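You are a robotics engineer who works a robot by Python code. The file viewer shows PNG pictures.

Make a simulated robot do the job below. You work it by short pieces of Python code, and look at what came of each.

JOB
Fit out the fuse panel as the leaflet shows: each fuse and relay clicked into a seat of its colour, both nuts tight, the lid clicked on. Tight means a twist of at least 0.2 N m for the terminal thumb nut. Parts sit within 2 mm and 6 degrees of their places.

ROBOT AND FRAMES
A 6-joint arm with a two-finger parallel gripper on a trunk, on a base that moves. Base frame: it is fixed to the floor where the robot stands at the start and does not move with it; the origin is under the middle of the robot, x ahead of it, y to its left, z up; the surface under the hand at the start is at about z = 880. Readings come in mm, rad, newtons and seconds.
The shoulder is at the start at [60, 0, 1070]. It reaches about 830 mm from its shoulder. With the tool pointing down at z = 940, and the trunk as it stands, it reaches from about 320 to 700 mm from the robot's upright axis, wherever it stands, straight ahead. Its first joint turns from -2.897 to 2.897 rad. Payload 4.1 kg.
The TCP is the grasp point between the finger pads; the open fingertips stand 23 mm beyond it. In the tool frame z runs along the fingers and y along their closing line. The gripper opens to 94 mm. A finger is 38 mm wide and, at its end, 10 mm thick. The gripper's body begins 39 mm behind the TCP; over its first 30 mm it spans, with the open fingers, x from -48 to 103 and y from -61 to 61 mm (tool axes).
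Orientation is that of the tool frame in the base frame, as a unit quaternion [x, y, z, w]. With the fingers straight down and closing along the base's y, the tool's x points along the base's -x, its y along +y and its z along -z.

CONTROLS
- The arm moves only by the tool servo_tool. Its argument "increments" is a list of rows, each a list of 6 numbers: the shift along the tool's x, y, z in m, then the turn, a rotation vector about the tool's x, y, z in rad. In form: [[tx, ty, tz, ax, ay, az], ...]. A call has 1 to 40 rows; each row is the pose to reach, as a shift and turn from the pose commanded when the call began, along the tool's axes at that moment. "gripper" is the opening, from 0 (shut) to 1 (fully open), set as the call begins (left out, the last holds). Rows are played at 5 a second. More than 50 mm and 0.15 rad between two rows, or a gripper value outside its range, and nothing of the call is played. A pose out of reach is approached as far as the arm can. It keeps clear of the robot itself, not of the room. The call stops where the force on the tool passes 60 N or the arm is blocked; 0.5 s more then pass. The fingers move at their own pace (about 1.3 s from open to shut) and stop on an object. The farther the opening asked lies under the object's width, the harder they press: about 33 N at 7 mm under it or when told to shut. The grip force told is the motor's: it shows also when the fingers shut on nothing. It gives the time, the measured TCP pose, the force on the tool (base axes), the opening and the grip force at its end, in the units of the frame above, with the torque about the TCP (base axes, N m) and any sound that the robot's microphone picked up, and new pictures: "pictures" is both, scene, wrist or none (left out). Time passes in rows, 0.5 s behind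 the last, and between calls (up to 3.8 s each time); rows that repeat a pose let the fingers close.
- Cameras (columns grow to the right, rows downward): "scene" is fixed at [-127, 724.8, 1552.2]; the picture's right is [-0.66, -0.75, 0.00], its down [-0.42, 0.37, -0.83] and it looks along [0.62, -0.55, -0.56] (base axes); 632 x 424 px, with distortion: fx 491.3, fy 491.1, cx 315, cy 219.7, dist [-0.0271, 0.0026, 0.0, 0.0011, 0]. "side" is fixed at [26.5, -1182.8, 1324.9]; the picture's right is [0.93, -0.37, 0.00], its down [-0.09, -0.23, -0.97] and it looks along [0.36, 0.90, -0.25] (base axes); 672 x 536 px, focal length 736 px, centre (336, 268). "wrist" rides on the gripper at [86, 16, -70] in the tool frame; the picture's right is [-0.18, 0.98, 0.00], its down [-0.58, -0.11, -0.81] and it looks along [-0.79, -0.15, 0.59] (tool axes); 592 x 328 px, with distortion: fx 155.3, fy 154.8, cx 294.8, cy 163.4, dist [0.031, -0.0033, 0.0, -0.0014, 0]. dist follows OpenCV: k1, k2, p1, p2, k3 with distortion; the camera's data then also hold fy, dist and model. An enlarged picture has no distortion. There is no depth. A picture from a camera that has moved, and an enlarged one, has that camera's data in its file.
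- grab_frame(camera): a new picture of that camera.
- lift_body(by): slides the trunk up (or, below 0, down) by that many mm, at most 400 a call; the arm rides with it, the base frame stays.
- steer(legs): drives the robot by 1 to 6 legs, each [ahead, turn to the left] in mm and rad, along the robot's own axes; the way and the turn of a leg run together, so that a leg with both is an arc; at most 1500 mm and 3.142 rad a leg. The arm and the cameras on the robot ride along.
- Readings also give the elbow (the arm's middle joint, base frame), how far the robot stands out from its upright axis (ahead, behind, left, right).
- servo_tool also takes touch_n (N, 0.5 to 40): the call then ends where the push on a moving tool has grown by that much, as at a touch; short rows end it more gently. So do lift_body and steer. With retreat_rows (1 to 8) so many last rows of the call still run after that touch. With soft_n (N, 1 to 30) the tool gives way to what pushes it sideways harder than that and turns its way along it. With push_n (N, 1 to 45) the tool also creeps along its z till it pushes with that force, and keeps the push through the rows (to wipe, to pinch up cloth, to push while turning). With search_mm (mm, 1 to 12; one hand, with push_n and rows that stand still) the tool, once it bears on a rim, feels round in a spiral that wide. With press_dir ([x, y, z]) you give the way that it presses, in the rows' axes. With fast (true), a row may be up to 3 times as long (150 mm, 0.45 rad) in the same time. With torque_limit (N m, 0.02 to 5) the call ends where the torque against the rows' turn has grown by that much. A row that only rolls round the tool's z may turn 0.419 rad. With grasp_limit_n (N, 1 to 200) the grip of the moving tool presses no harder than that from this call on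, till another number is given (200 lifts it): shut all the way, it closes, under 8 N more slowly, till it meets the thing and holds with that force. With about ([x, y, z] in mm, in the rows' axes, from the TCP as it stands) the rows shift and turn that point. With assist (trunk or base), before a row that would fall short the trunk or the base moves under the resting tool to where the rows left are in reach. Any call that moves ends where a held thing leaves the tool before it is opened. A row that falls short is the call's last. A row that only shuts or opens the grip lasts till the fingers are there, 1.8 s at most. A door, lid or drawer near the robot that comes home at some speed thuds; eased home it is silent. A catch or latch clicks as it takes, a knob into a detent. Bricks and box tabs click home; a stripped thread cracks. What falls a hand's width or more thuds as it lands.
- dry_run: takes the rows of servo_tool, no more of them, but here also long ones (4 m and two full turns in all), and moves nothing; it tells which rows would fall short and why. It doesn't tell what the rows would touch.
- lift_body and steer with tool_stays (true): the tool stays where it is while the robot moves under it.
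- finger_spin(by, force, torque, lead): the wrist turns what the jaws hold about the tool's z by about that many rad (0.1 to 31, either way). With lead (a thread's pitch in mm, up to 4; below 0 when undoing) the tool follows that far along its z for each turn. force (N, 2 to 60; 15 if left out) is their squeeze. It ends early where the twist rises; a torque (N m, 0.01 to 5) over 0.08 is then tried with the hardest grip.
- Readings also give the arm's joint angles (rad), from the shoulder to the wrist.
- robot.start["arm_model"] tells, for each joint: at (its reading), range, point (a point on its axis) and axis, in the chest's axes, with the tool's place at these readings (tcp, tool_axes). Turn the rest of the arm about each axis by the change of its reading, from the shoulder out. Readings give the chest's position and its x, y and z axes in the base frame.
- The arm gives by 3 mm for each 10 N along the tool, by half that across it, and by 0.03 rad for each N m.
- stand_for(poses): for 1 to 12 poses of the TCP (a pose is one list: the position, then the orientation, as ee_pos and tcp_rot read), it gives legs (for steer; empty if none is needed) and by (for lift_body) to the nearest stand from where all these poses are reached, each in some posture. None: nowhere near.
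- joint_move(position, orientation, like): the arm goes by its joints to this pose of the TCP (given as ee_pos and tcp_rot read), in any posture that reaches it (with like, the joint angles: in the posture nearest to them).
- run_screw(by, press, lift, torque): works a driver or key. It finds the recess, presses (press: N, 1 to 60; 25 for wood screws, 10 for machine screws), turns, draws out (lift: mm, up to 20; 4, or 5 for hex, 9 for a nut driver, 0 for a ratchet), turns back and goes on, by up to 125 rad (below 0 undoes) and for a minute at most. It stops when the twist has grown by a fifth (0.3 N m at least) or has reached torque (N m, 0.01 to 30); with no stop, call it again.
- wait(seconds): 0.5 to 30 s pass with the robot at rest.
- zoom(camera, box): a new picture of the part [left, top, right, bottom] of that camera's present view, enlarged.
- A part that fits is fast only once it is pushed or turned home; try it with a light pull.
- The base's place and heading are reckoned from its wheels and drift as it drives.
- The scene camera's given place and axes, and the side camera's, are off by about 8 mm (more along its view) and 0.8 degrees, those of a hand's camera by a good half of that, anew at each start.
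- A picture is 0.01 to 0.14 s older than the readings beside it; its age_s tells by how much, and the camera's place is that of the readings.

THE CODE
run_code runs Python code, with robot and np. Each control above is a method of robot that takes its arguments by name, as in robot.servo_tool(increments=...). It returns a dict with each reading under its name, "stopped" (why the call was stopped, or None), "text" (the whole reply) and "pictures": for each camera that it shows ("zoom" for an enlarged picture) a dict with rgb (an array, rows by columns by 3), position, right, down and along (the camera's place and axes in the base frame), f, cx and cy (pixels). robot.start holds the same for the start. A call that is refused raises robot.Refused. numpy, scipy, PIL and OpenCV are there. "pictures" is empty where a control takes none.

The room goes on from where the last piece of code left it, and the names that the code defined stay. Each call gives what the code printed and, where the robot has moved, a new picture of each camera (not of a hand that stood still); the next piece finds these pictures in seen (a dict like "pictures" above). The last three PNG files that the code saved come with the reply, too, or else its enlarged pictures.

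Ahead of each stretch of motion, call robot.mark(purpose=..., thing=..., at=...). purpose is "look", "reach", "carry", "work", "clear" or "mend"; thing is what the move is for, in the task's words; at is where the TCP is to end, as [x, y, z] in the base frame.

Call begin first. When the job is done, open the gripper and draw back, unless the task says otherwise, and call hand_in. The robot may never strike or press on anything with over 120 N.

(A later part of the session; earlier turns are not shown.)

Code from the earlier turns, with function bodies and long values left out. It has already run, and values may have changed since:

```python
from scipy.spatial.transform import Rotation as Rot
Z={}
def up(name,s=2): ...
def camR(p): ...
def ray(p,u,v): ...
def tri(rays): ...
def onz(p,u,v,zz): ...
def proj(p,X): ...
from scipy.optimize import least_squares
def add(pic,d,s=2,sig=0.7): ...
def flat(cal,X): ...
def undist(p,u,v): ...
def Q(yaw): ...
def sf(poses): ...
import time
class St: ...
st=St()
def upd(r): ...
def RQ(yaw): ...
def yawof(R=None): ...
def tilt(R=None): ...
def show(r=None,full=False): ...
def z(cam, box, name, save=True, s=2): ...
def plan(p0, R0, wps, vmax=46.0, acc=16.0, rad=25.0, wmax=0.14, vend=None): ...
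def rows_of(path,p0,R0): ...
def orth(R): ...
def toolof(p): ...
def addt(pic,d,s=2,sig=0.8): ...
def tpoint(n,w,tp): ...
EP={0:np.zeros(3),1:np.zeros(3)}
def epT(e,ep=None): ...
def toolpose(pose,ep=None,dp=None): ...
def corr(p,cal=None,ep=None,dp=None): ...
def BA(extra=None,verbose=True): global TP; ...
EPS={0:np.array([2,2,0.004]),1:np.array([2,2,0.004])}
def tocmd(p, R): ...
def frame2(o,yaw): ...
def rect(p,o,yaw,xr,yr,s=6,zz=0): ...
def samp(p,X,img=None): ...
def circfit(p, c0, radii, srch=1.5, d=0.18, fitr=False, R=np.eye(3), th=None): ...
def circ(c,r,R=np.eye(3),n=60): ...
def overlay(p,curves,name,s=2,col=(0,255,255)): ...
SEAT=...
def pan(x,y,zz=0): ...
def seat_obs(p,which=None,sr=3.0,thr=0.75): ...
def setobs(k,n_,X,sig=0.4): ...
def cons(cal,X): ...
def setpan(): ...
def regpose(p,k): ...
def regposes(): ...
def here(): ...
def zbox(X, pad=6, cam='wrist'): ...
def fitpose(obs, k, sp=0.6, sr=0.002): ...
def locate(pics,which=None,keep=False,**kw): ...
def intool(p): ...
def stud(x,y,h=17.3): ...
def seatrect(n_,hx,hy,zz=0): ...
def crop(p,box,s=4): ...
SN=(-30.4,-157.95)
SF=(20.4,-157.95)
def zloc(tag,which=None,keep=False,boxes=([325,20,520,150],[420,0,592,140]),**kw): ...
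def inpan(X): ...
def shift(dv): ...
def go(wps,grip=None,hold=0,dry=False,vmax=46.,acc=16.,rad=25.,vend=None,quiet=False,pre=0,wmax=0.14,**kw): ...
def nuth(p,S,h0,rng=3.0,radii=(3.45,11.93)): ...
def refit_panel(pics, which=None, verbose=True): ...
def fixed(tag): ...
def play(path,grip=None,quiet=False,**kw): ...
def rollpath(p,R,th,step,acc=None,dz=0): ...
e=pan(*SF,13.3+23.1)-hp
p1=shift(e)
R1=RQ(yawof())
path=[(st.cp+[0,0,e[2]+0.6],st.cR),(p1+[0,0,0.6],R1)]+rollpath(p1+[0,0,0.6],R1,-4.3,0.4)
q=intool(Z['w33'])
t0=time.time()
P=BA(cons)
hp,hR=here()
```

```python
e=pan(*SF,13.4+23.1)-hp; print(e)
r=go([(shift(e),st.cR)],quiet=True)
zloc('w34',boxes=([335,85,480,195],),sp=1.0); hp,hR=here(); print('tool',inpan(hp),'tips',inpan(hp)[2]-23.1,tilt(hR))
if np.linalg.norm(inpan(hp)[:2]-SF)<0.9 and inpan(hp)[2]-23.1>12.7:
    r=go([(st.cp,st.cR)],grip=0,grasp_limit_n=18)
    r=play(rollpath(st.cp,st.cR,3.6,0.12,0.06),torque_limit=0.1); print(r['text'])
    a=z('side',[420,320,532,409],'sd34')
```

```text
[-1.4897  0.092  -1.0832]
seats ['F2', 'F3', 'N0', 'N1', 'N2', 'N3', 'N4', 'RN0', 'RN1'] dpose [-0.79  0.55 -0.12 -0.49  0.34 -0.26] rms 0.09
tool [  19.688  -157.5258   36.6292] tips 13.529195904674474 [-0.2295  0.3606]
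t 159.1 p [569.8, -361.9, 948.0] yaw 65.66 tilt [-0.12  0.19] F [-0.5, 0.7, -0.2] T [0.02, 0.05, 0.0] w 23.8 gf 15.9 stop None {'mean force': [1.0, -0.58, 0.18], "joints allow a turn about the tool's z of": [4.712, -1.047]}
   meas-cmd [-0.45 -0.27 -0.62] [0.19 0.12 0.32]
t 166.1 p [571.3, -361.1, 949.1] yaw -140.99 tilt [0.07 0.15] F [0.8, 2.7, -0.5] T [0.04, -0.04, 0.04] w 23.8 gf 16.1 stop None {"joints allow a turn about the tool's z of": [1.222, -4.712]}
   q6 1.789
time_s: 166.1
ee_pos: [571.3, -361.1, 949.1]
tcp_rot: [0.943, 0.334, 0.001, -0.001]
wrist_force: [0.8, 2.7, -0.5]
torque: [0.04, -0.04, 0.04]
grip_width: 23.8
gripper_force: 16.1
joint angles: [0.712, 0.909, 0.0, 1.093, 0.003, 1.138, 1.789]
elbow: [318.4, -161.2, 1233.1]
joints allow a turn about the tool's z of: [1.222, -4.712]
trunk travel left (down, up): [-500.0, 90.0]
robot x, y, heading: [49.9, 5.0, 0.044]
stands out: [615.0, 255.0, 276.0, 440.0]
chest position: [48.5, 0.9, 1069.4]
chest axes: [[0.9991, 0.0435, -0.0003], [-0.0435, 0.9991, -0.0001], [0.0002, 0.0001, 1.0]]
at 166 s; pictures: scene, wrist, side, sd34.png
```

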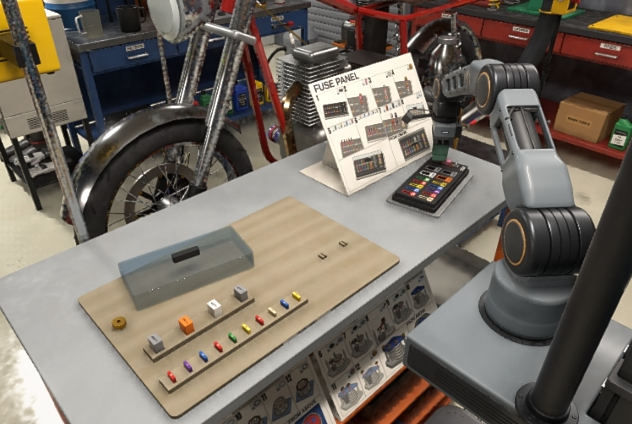

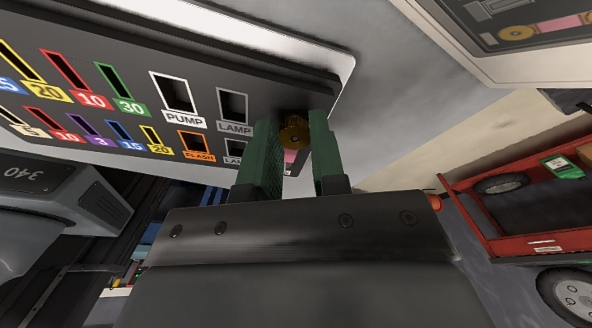

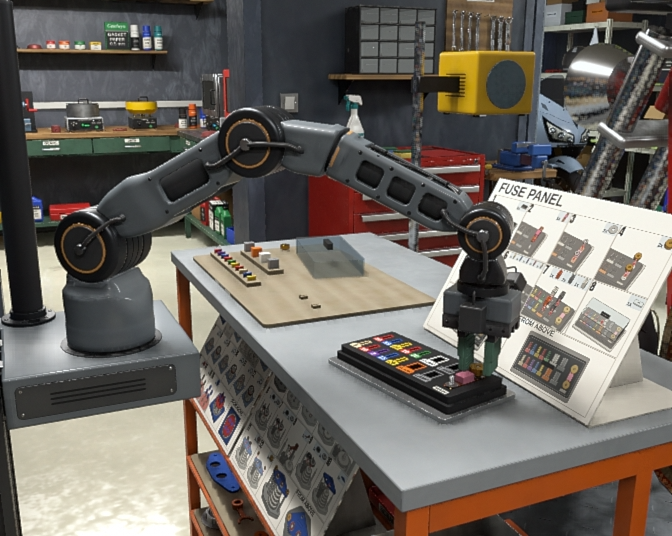

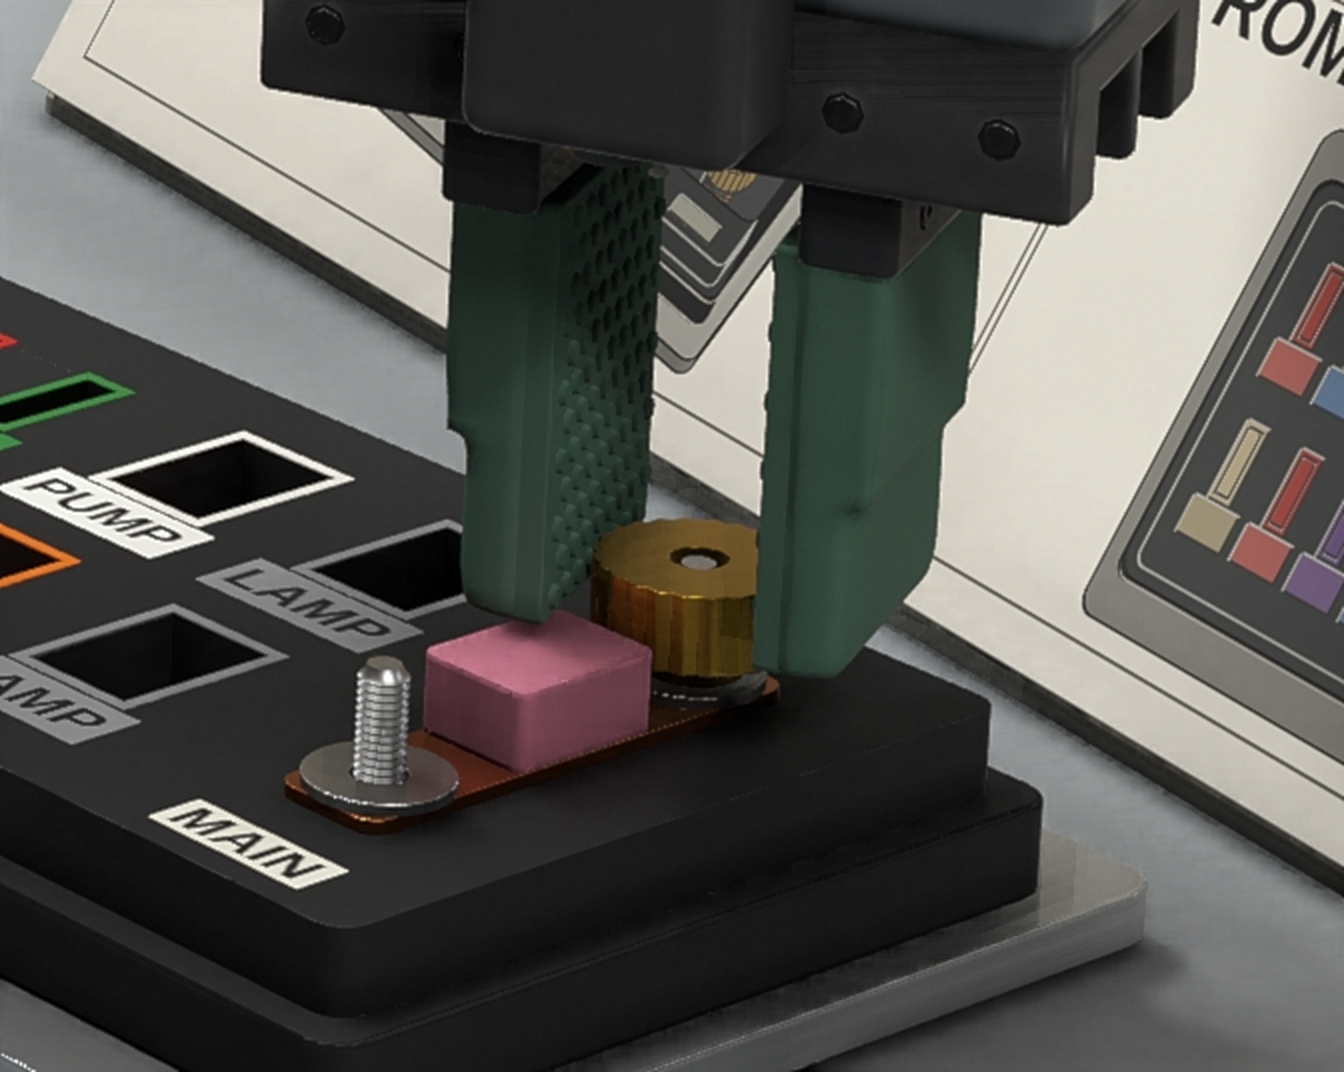

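```python
print(nuth(corr(Z['sd34']),SF,18))
r=play(rollpath(st.cp,st.cR,1.1,0.04,0.03),torque_limit=0.2,grasp_limit_n=25,grip=0); print(r['text'])
a=z('side',[420,320,532,409],'sd35'); print(nuth(corr(Z['sd35']),SF,18))
```

```text
(np.float64(17.500000000000036), np.float64(4.754218411151585))
t 172.2 p [571.3, -361.3, 949.0] yaw 156.35 tilt [0.38 0.15] F [4.3, 1.1, -0.4] T [-0.04, 0.02, 0.04] w 23.3 gf 25.7 stop None {"joints allow a turn about the tool's z of": [0.0, -5.76]}
   q6 2.883
time_s: 172.2
ee_pos: [571.3, -361.3, 949.0]
tcp_rot: [0.979, -0.205, 0.003, -0.002]
wrist_force: [4.3, 1.1, -0.4]
torque: [-0.04, 0.02, 0.04]
grip_width: 23.3
gripper_force: 25.7
joint angles: [0.712, 0.908, 0.0, 1.096, 0.007, 1.136, 2.883]
elbow: [318.3, -161.2, 1235.0]
joints allow a turn about the tool's z of: [0.0, -5.76]
trunk travel left (down, up): [-500.0, 90.0]
robot x, y, heading: [49.9, 5.0, 0.044]
stands out: [606.0, 255.0, 276.0, 465.0]
chest position: [48.8, 0.8, 1069.4]
chest axes: [[0.9991, 0.0433, -0.0005], [-0.0433, 0.9991, 0.0001], [0.0005, 0.0, 1.0]]
(np.float64(20.00000000000007), np.float64(1.463320016385413))
at 172 s; pictures: scene, wrist, side, sd35.png
```

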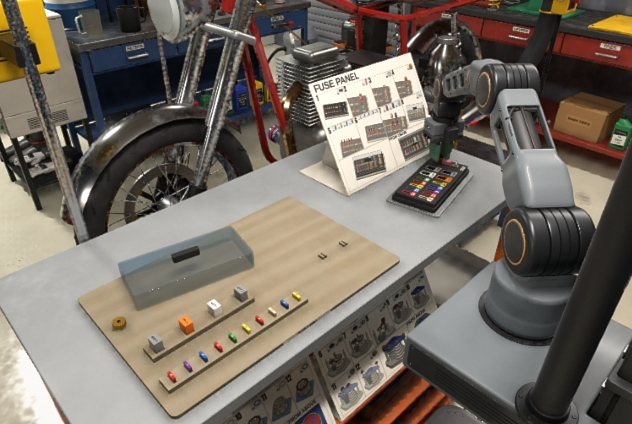

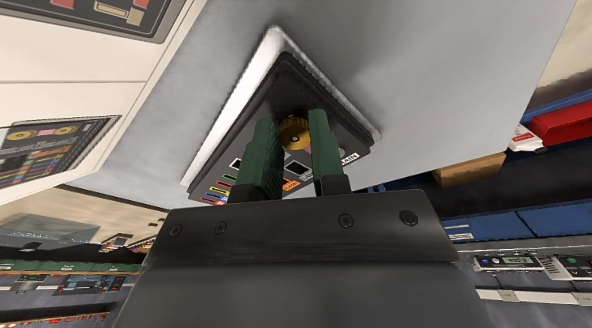

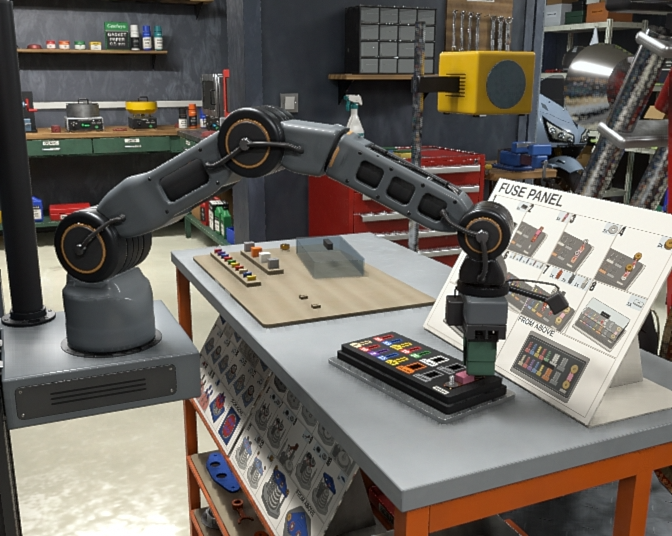

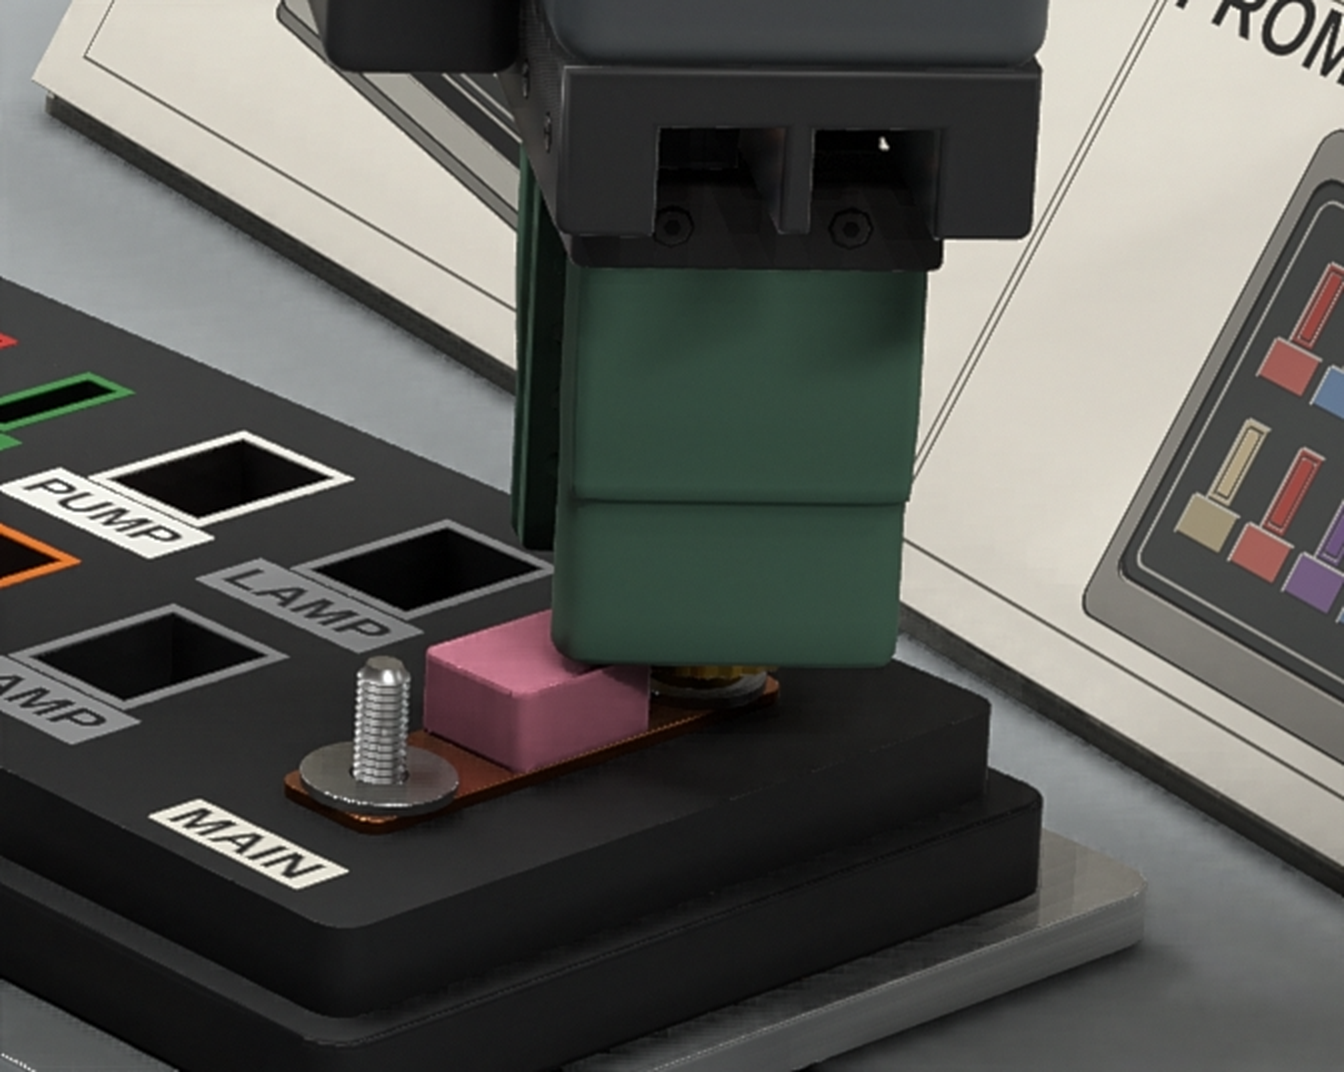

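```python
zloc('w35',boxes=([170,130,380,210],),sp=1.0); a=z('wrist',[235,80,355,166],'w35',save=False); hp,hR=here(); print('tool',inpan(hp),'tips',inpan(hp)[2]-23.1,nuth(corr(a),SF,18))
r=play([(st.cp,st.cR)],grip=32,quiet=True)
p1=st.cp+[0.3,0.1,0]
r=play([(p1,st.cR)]+rollpath(p1,st.cR,-4.4,0.4))
zloc('w36',boxes=([335,45,520,185],),sp=1.0); a=z('wrist',[235,80,355,166],'w36'); hp,hR=here(); print('tool',inpan(hp),'tips',inpan(hp)[2]-23.1,nuth(corr(a),SF,18))
if np.linalg.norm(inpan(hp)[:2]-SF)<1.0 and inpan(hp)[2]-23.1>12.7:
    r=go([(st.cp,st.cR)],grip=0,grasp_limit_n=22)
    r=play(rollpath(st.cp,st.cR,3.4,0.1,0.06),torque_limit=0.1); print(r['text'])
    a=z('side',[420,320,532,409],'sd36')
```

```text
seats ['F0', 'F1', 'F2', 'RN1'] dpose [-0.61 -0.34 -0.33  0.26  0.01  0.86] rms 0.09
tool [  20.474  -158.0041   36.0056] tips 12.905648181402533 (np.float64(17.350000000000033), np.float64(5.662178199608651))
t 176.5 p [571.4, -361.2, 949.3] yaw 48.67 tilt [-0.25  0.27] F [0.0, -0.7, 0.8] T [0.02, -0.04, 0.04] w 31.3 gf 0.1 stop None {"joints allow a turn about the tool's z of": [4.538, -1.396]}
   q6 -1.518
seats ['F0', 'F1', 'F2', 'F3', 'F4', 'N0', 'N1', 'N2', 'N3', 'N4', 'RF0', 'RN0', 'RN1'] dpose [-0.84 -0.04 -0.18 -0.45  0.16 -0.14] rms 0.07
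tool [  20.1576 -157.8845   37.0236] tips 13.923640933940327 (np.float64(17.400000000000034), np.float64(5.899545743928254))
t 177.5 p [571.6, -361.6, 949.2] yaw 48.31 tilt [-0.19  0.42] F [3.2, -2.2, -0.2] T [0.04, 0.03, 0.0] w 23.7 gf 19.6 stop None {'mean force': [1.26, -0.91, 0.04], "joints allow a turn about the tool's z of": [4.538, -1.396]}
   meas-cmd [ 1.05 -0.07  0.58] [0.42 0.19 0.16]
t 179.4 p [571.6, -361.4, 949.2] yaw 26.24 tilt [-0.16  0.2 ] F [-0.9, -0.9, 1.0] T [-0.01, -0.02, -0.08] w 23.7 gf 19.6 stop stopped in row 6: the torque grew by the amount asked; the commanded pose is now the measured one {"joints allow a turn about the tool's z of": [4.014, -1.745], 'stopped in row 6': 'the torque grew by the amount asked; the commanded pose is now the measured one'}
   q6 -1.129
time_s: 179.4
ee_pos: [571.6, -361.4, 949.2]
tcp_rot: [-0.227, 0.974, 0.002, -0.001]
wrist_force: [-0.9, -0.9, 1.0]
torque: [-0.01, -0.02, -0.08]
grip_width: 23.7
gripper_force: 19.6
joint angles: [0.712, 0.911, 0.0, 1.089, 0.003, 1.145, -1.129]
elbow: [317.2, -161.7, 1230.4]
joints allow a turn about the tool's z of: [4.014, -1.745]
trunk travel left (down, up): [-500.0, 90.0]
robot x, y, heading: [49.9, 5.0, 0.044]
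stands out: [560.0, 255.0, 276.0, 440.0]
chest position: [48.3, 0.8, 1069.4]
chest axes: [[0.9991, 0.0435, 0.0], [-0.0435, 0.9991, 0.0], [0.0, 0.0, 1.0]]
stopped in row 6: the torque grew by the amount asked; the commanded pose is now the measured one
at 179 s; pictures: scene, wrist, side, w36.png, sd36.png
```

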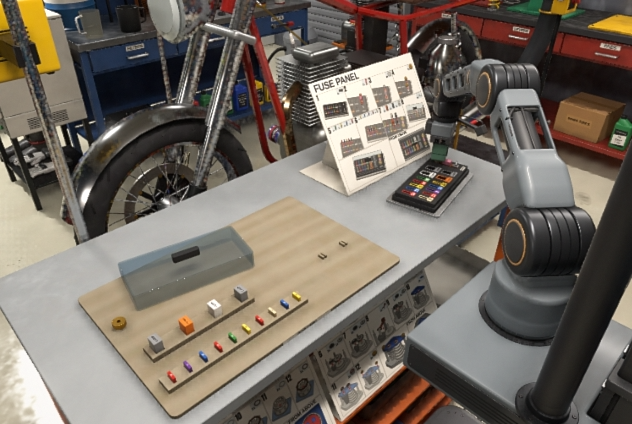

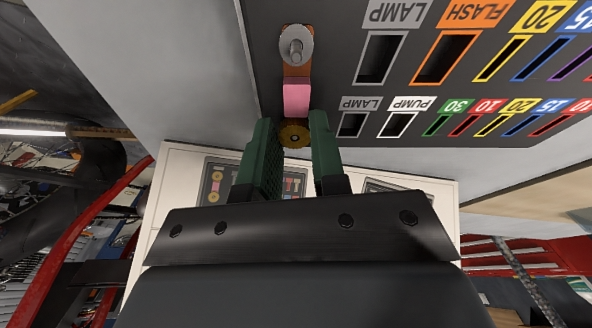

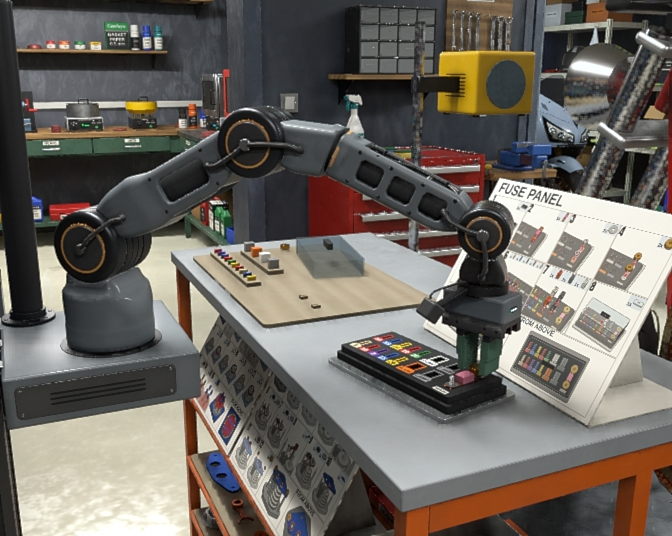

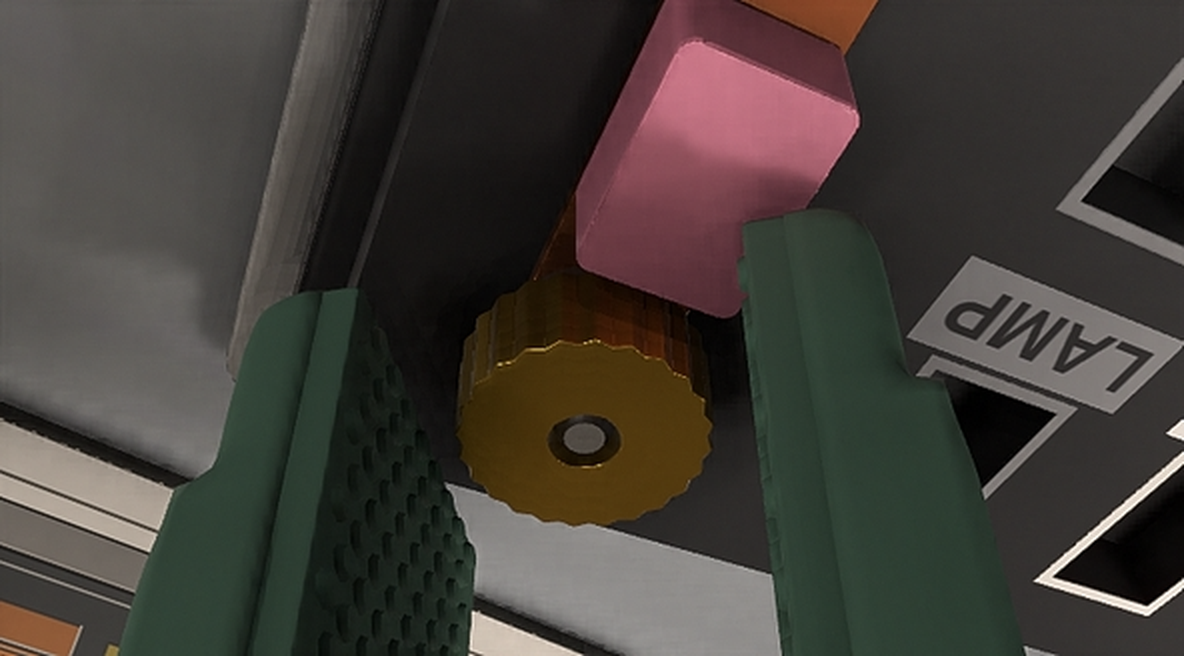

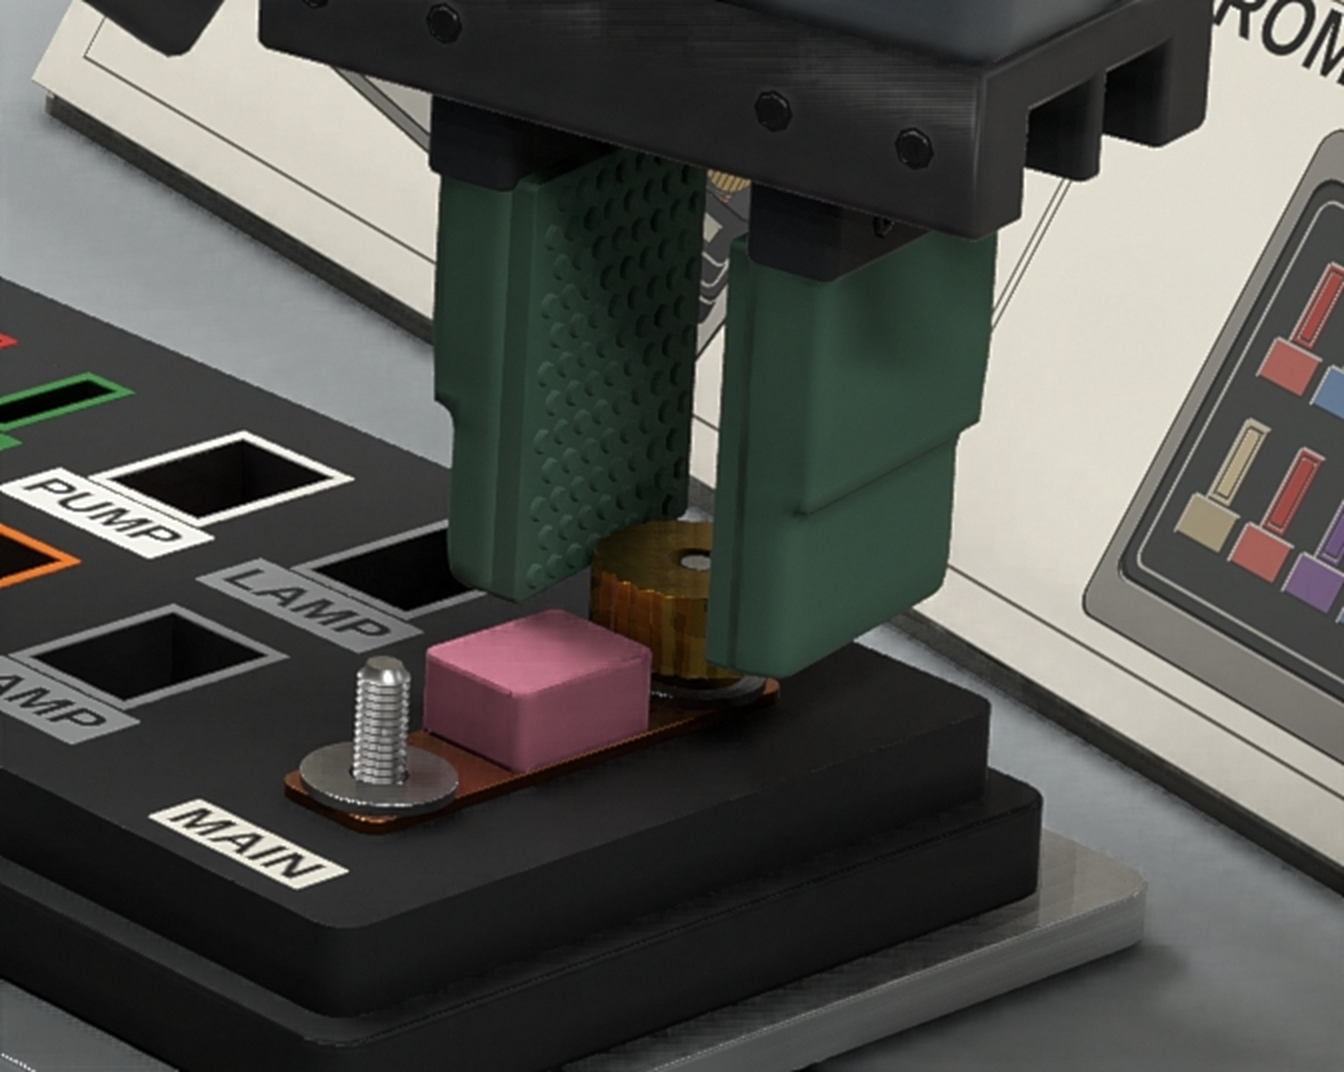

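```python
st.cR=RQ(yawof())
for i in range(4):
    path=[(st.cp,st.cR*Rot.from_rotvec([0,0,0.03*(j+1)])) for j in range(4)]
    r=play(path,torque_limit=0.4,grasp_limit_n=30,grip=0)
    if r['stopped'] or r['torque'][2]>0.25: break
a=z('wrist',[235,80,355,166],'w37')
```

```text
t 180.9 p [571.6, -361.4, 949.2] yaw 19.92 tilt [-0.04  0.23] F [0.2, -0.4, -0.7] T [-0.02, -0.02, 0.17] w 23.5 gf 32.2 stop None {"joints allow a turn about the tool's z of": [4.014, -1.92]}
   q6 -1.018
t 181.9 p [571.6, -361.3, 949.1] yaw 13.10 tilt [-0.15  0.33] F [-0.9, 1.4, 1.0] T [-0.02, 0.0, 0.29] w 23.6 gf 32.2 stop None {"joints allow a turn about the tool's z of": [3.84, -2.094]}
   q6 -0.899
at 182 s; pictures: scene, wrist, side, w37.png
```

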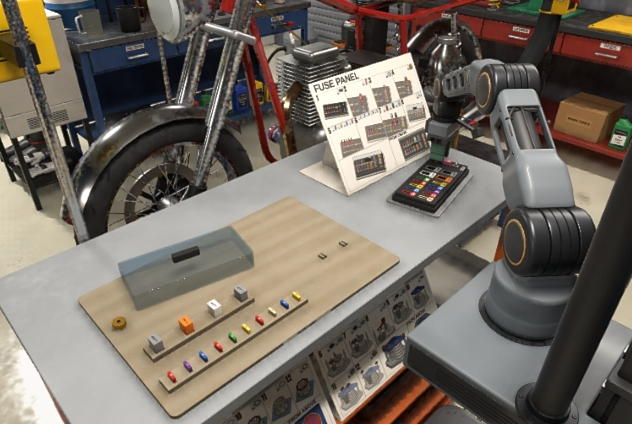

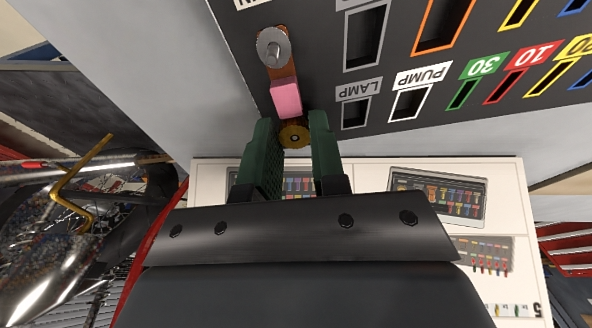

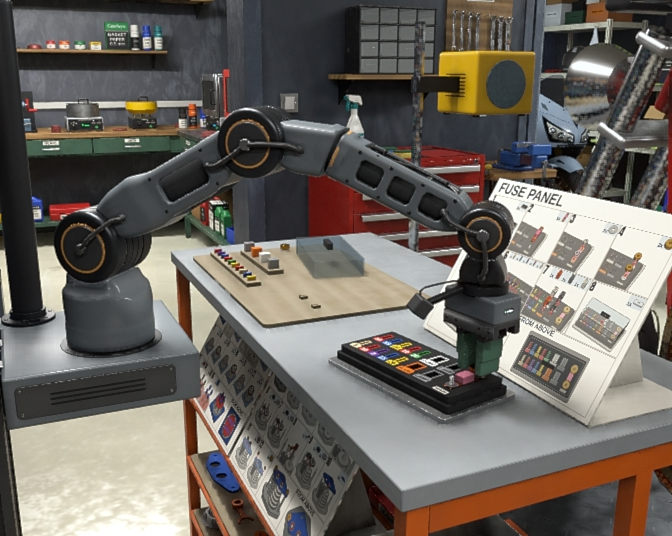

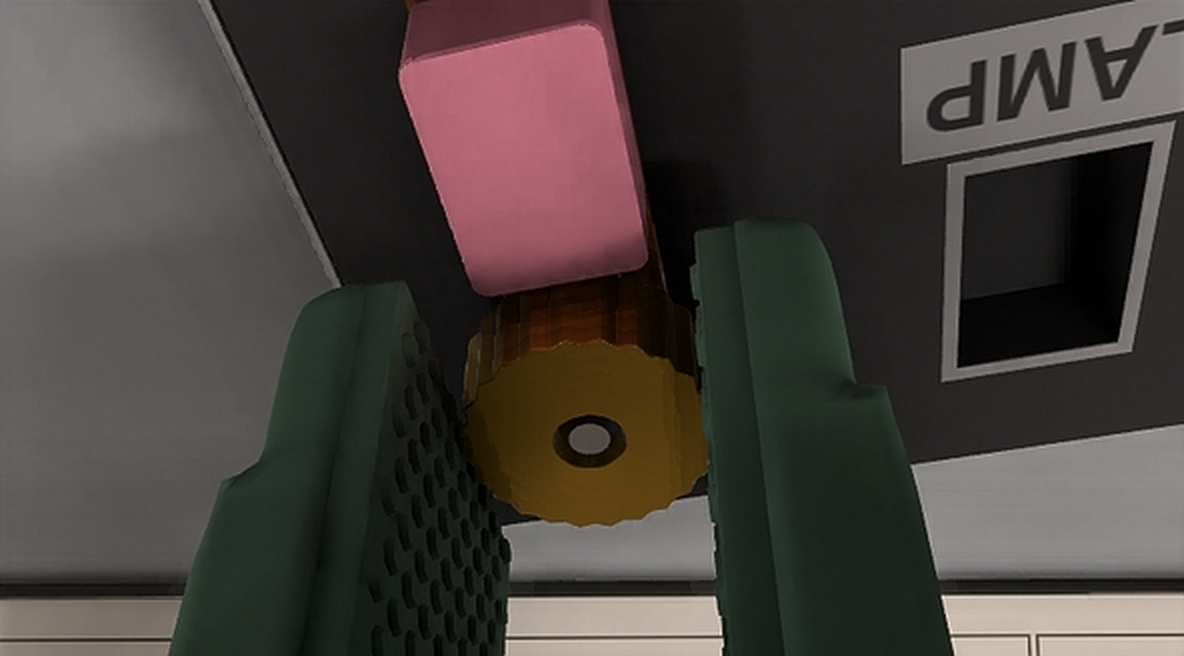

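```python
robot.mark(purpose='clear',thing='first thumb nut',at=[571,-361,985])
r=go([(st.cp,st.cR)],grip=38,quiet=True)
robot.mark(purpose='reach',thing='second thumb nut',at=[460,130,1030])
r=go([(st.cp+[0,0,40],st.cR),([465,35,1030],RQ(14))],vend=12)
a=z('side',[420,320,532,409],'sd38')
refit_panel(fixed('38'))
print(P['nutB'],P['r0'],pan(*SN),pan(*SEAT['RF1']))
ph=0.6; L=95/2*ph/(1-np.cos(ph)); print(L)
r=upd(robot.steer(legs=[[-L,-ph],[0,2*ph],[L-6,-ph]])); print(r['text'])
```

```text
t 185.6 p [462.0, 33.9, 1032.9] yaw 14.01 tilt [-0.36  0.07] F [0.1, -0.6, -0.5] T [0.0, -0.01, 0.02] w 37.7 gf 0.2 stop None {"joints allow a turn about the tool's z of": [3.142, -2.793]}
   meas-cmd [-3.  -1.1  2.9] [0.07 0.36 0.01]
27 {'o': array([ 511.3618, -213.6198,  912.2157]), 'yaw': np.float64(14.371979395797645)} rms 0.05
[583.4559 568.6887 903.0102] [483.2318 543.7462 921.5393] [ 521.1189 -374.1725  912.2157] [ 561.4422 -316.4057  912.2157]
163.17007033381307
time_s: 192.7
ee_pos: [453.8, 120.3, 1032.8]
tcp_rot: [-0.118, 0.993, 0.002, 0.0]
wrist_force: [0.4, 0.6, -0.4]
torque: [-0.01, 0.01, 0.0]
grip_width: 37.7
gripper_force: 0.1
joint angles: [-0.038, 0.082, 0.0, 2.117, 0.005, 0.941, -0.169]
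elbow: [158.4, 101.9, 1377.4]
trunk travel left (down, up): [-500.0, 90.0]
robot x, y, heading: [42.4, 95.7, 0.031]
stands out: [465.0, 259.0, 276.0, 268.0]
chest position: [39.4, 93.5, 1069.7]
chest axes: [[0.9995, 0.0311, 0.0001], [-0.0311, 0.9995, -0.0001], [-0.0001, 0.0001, 1.0]]
at 193 s; pictures: scene, wrist, side, sd38.png
```

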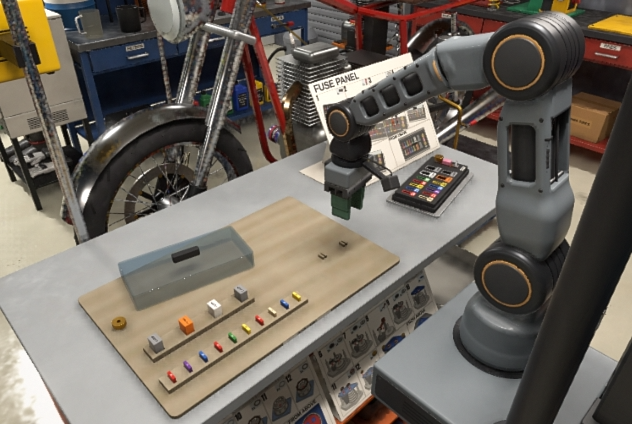

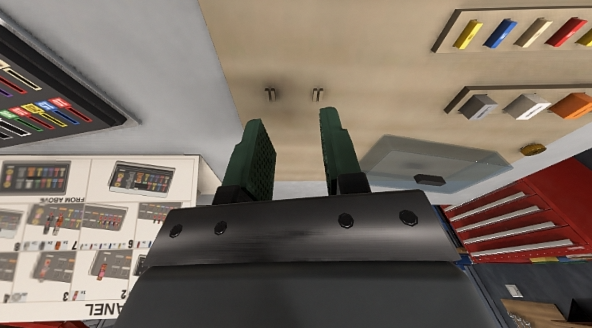

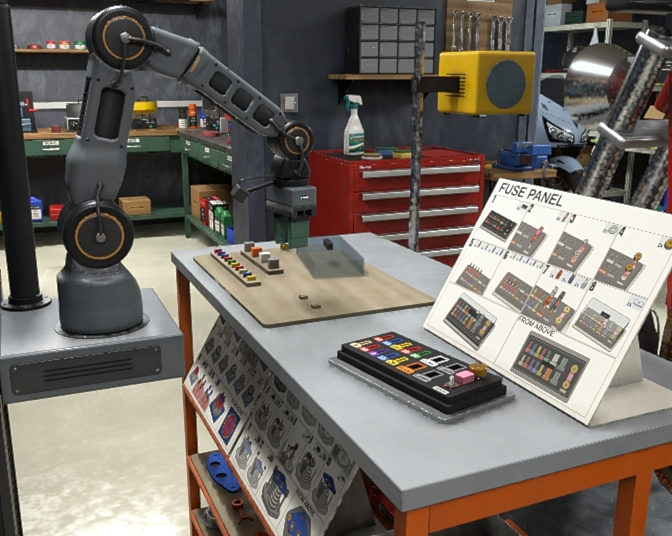

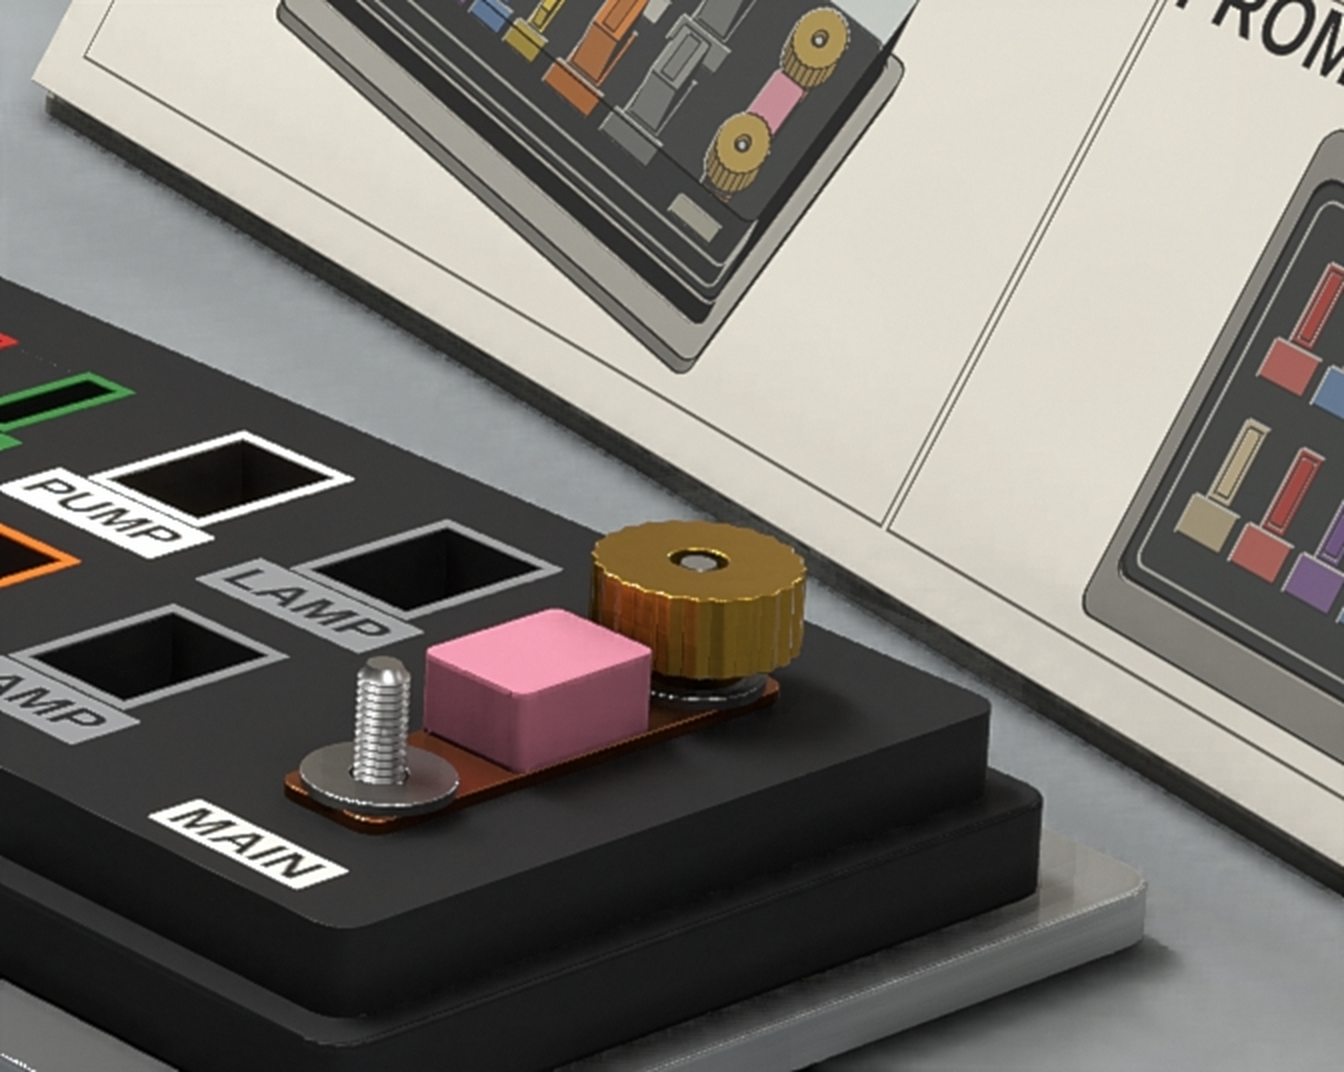

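```python
st.epoch=2; EP[2]=np.zeros(3); EPS[2]=np.array([10,10,0.03])
a=z('wrist',[0,40,170,160],'w39p',s=2)
a=z('wrist',[245,65,345,120],'w39b')
a=z('wrist',[420,0,592,165],'w39r',s=3)
q=corr(Z['w39b']); print(proj(q,P['bl1'])*2,proj(q,P['bl2'])*2)
print({k:np.round(v[1:],2) for k,v in seat_obs(corr(Z['w39p']),sr=9).items()})
```

```text
[853.9078 372.0523] [291.6507 371.3497]
{'F0': array([ 0.52, -0.12,  0.95]), 'F1': array([ 0.58, -0.17,  0.95]), 'F2': array([ 0.64, -0.2 ,  0.94]), 'F3': array([ 0.68, -0.28,  0.94]), 'F4': array([ 0.75, -0.32,  0.95]), 'N0': array([ 0.43, -0.31,  0.96]), 'N1': array([ 0.47, -0.38,  0.96]), 'RF0': array([ 0.82, -0.32,  0.95])}
at 193 s; pictures: w39p.png, w39b.png, w39r.png
```

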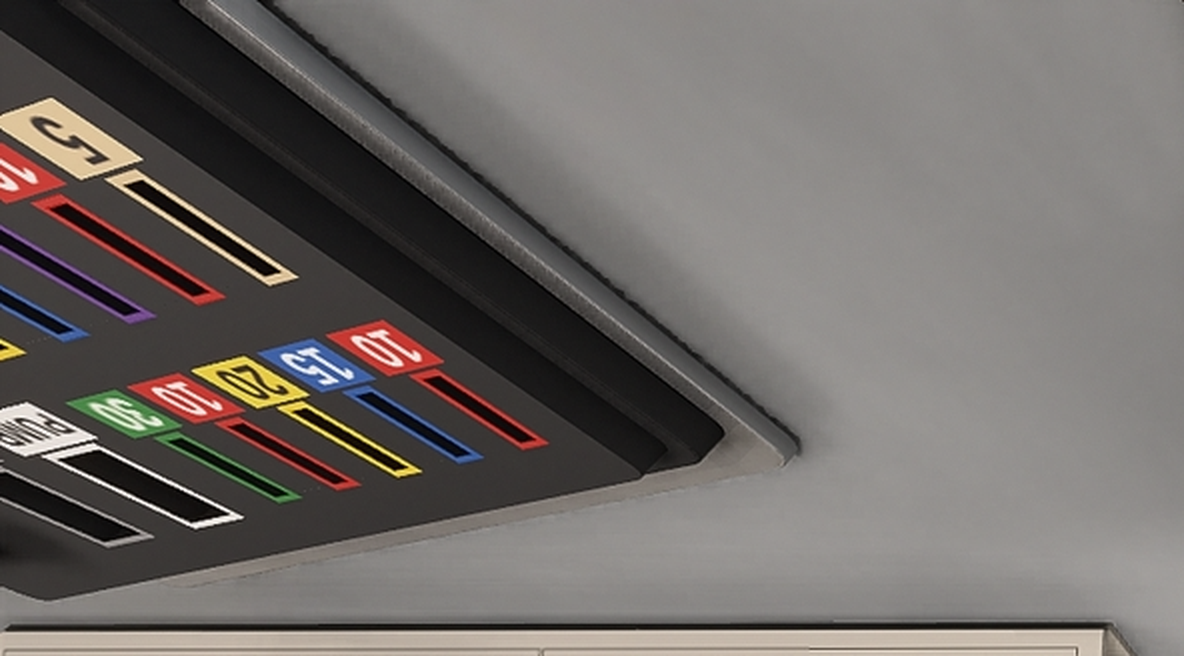

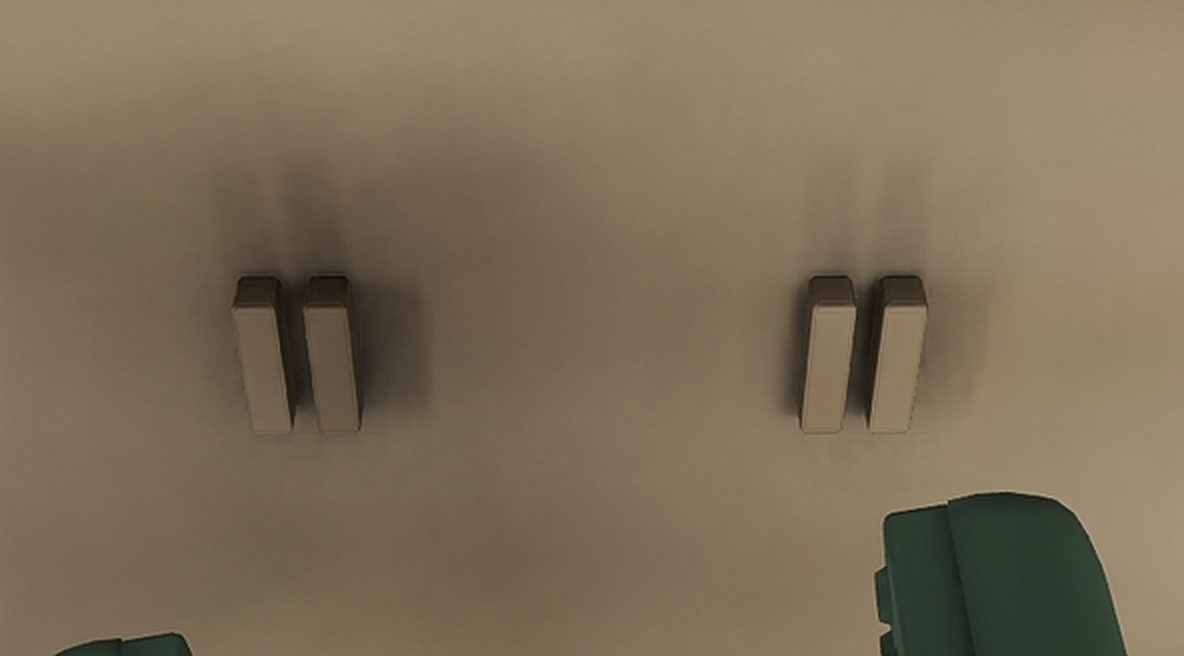

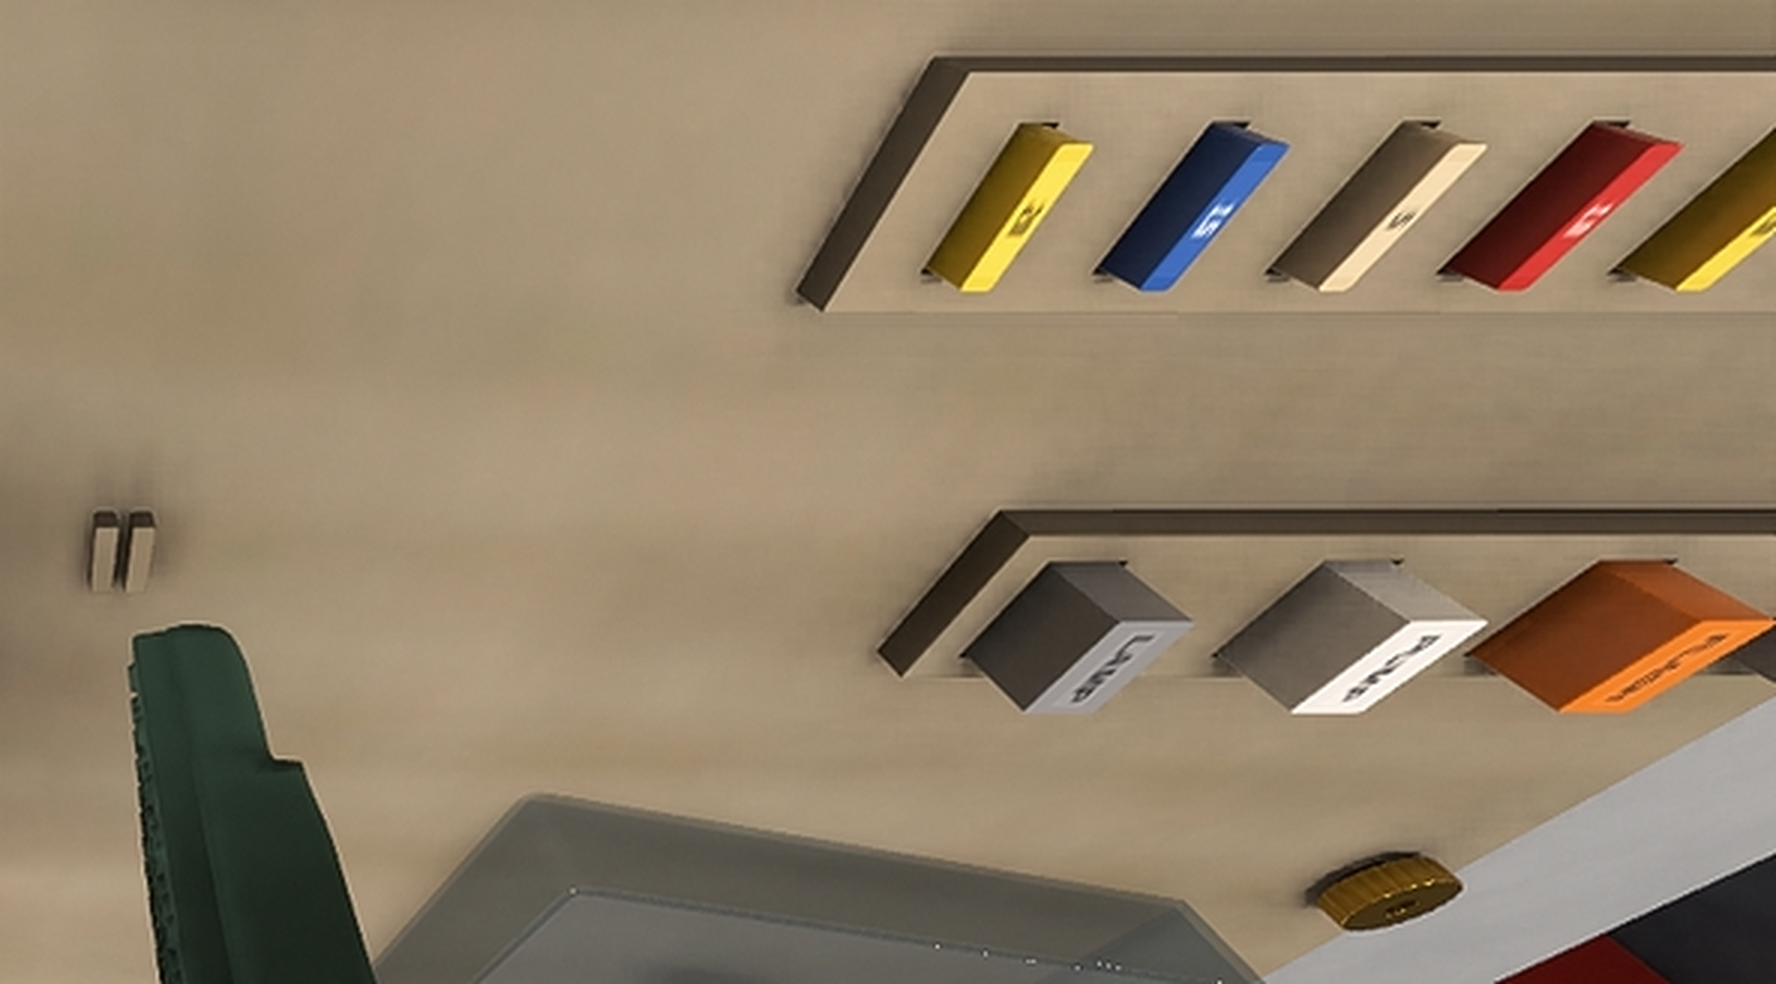

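```python
def fitep(obs,e):
    def res(x):
        ep=dict(EP); ep[e]=x; cs={}; r=[x/EPS[e]]
        for nm,X,uv,sg in obs:
            if nm not in cs: cs[nm]=corr(Z[nm],ep=ep)
            r.append((proj(cs[nm],X)-uv)/sg)
        return np.concatenate(r)
    s=least_squares(res,EP[e],x_scale=[1,1,.002]); EP[e]=s.x; print('EP',s.x,np.sqrt(np.mean(s.fun**2)))
obs=[('w39p',pan(*SEAT[n_]),v[0],1.5) for n_,v in seat_obs(corr(Z['w39p'])).items()]+[('w39b',P['bl1'],np.array([862,371])/2,2),('w39b',P['bl2'],np.array([297,371])/2,2)]
fitep(obs,2)
def rep(X):  # model frame -> the robot's present reckoning
    R,t=epT(st.epoch); return R.T@(np.array(X,float)-t)
def repR(R): return Rot.from_matrix(epT(st.epoch)[0]).inv()*R
hp,hR=here(); st.cp=rep(hp); st.cR=repR(hR); print(hp,tilt(hR),yawof(hR))
N=P['nutB']; Rl=RQ(44.3)*Rot.from_euler('y',-12,degrees=True)
G=np.array([0,0,16.0])     # nut's top centre in the tool frame at the grip
Tn=N-Rl.apply(G); print(Tn)
wps=[(rep(Tn+[-25,-25,62]),repR(Rl)),(rep(Tn+[0,0,18]),repR(Rl))]
go(wps+[(rep(Tn),repR(Rl))],dry=True)
robot.mark(purpose='reach',thing='second thumb nut',at=[float(v) for v in Tn])
r=go(wps,grip=36,vend=7,hold=1)
a=z('wrist',[215,62,375,170],'w40')
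q=corr(a); cn,rr,s_=circfit(q,N,[3.45,11.93],srch=3,fitr=True); print(cn,rr,s_,N,here()[0],tilt(here()[1]))
overlay(q,[circ(cn,rr[0]),circ(cn,rr[1])],'w40')
```

```text
EP [-0.0078  0.0707 -0.0013] 0.3691277484562279
[ 454.0689  120.2484 1033.1877] [0.0109 0.2439] 13.470275639881294
[581.0751 566.3654 918.6605]
14 every row is in reach
t 196.4 p [580.6, 567.0, 935.4] yaw 44.30 tilt [8.42 8.35] F [-0.9, 0.4, -0.4] T [0.01, 0.01, 0.0] w 35.7 gf 0.0 stop None {"joints allow a turn about the tool's z of": [2.967, -2.967]}
   meas-cmd [ 0.27  0.07 -1.26] [ 0.03  0.11 -0.06]
[582.5597 569.0697 903.0102] [np.float64(3.344280976090598), np.float64(11.858458541413976)] 4.878442602823878 [583.4559 568.6887 903.0102] [580.6622 566.5744 936.0597] [8.4413 8.3467]
at 196 s; pictures: scene, wrist, side, w40.png
```

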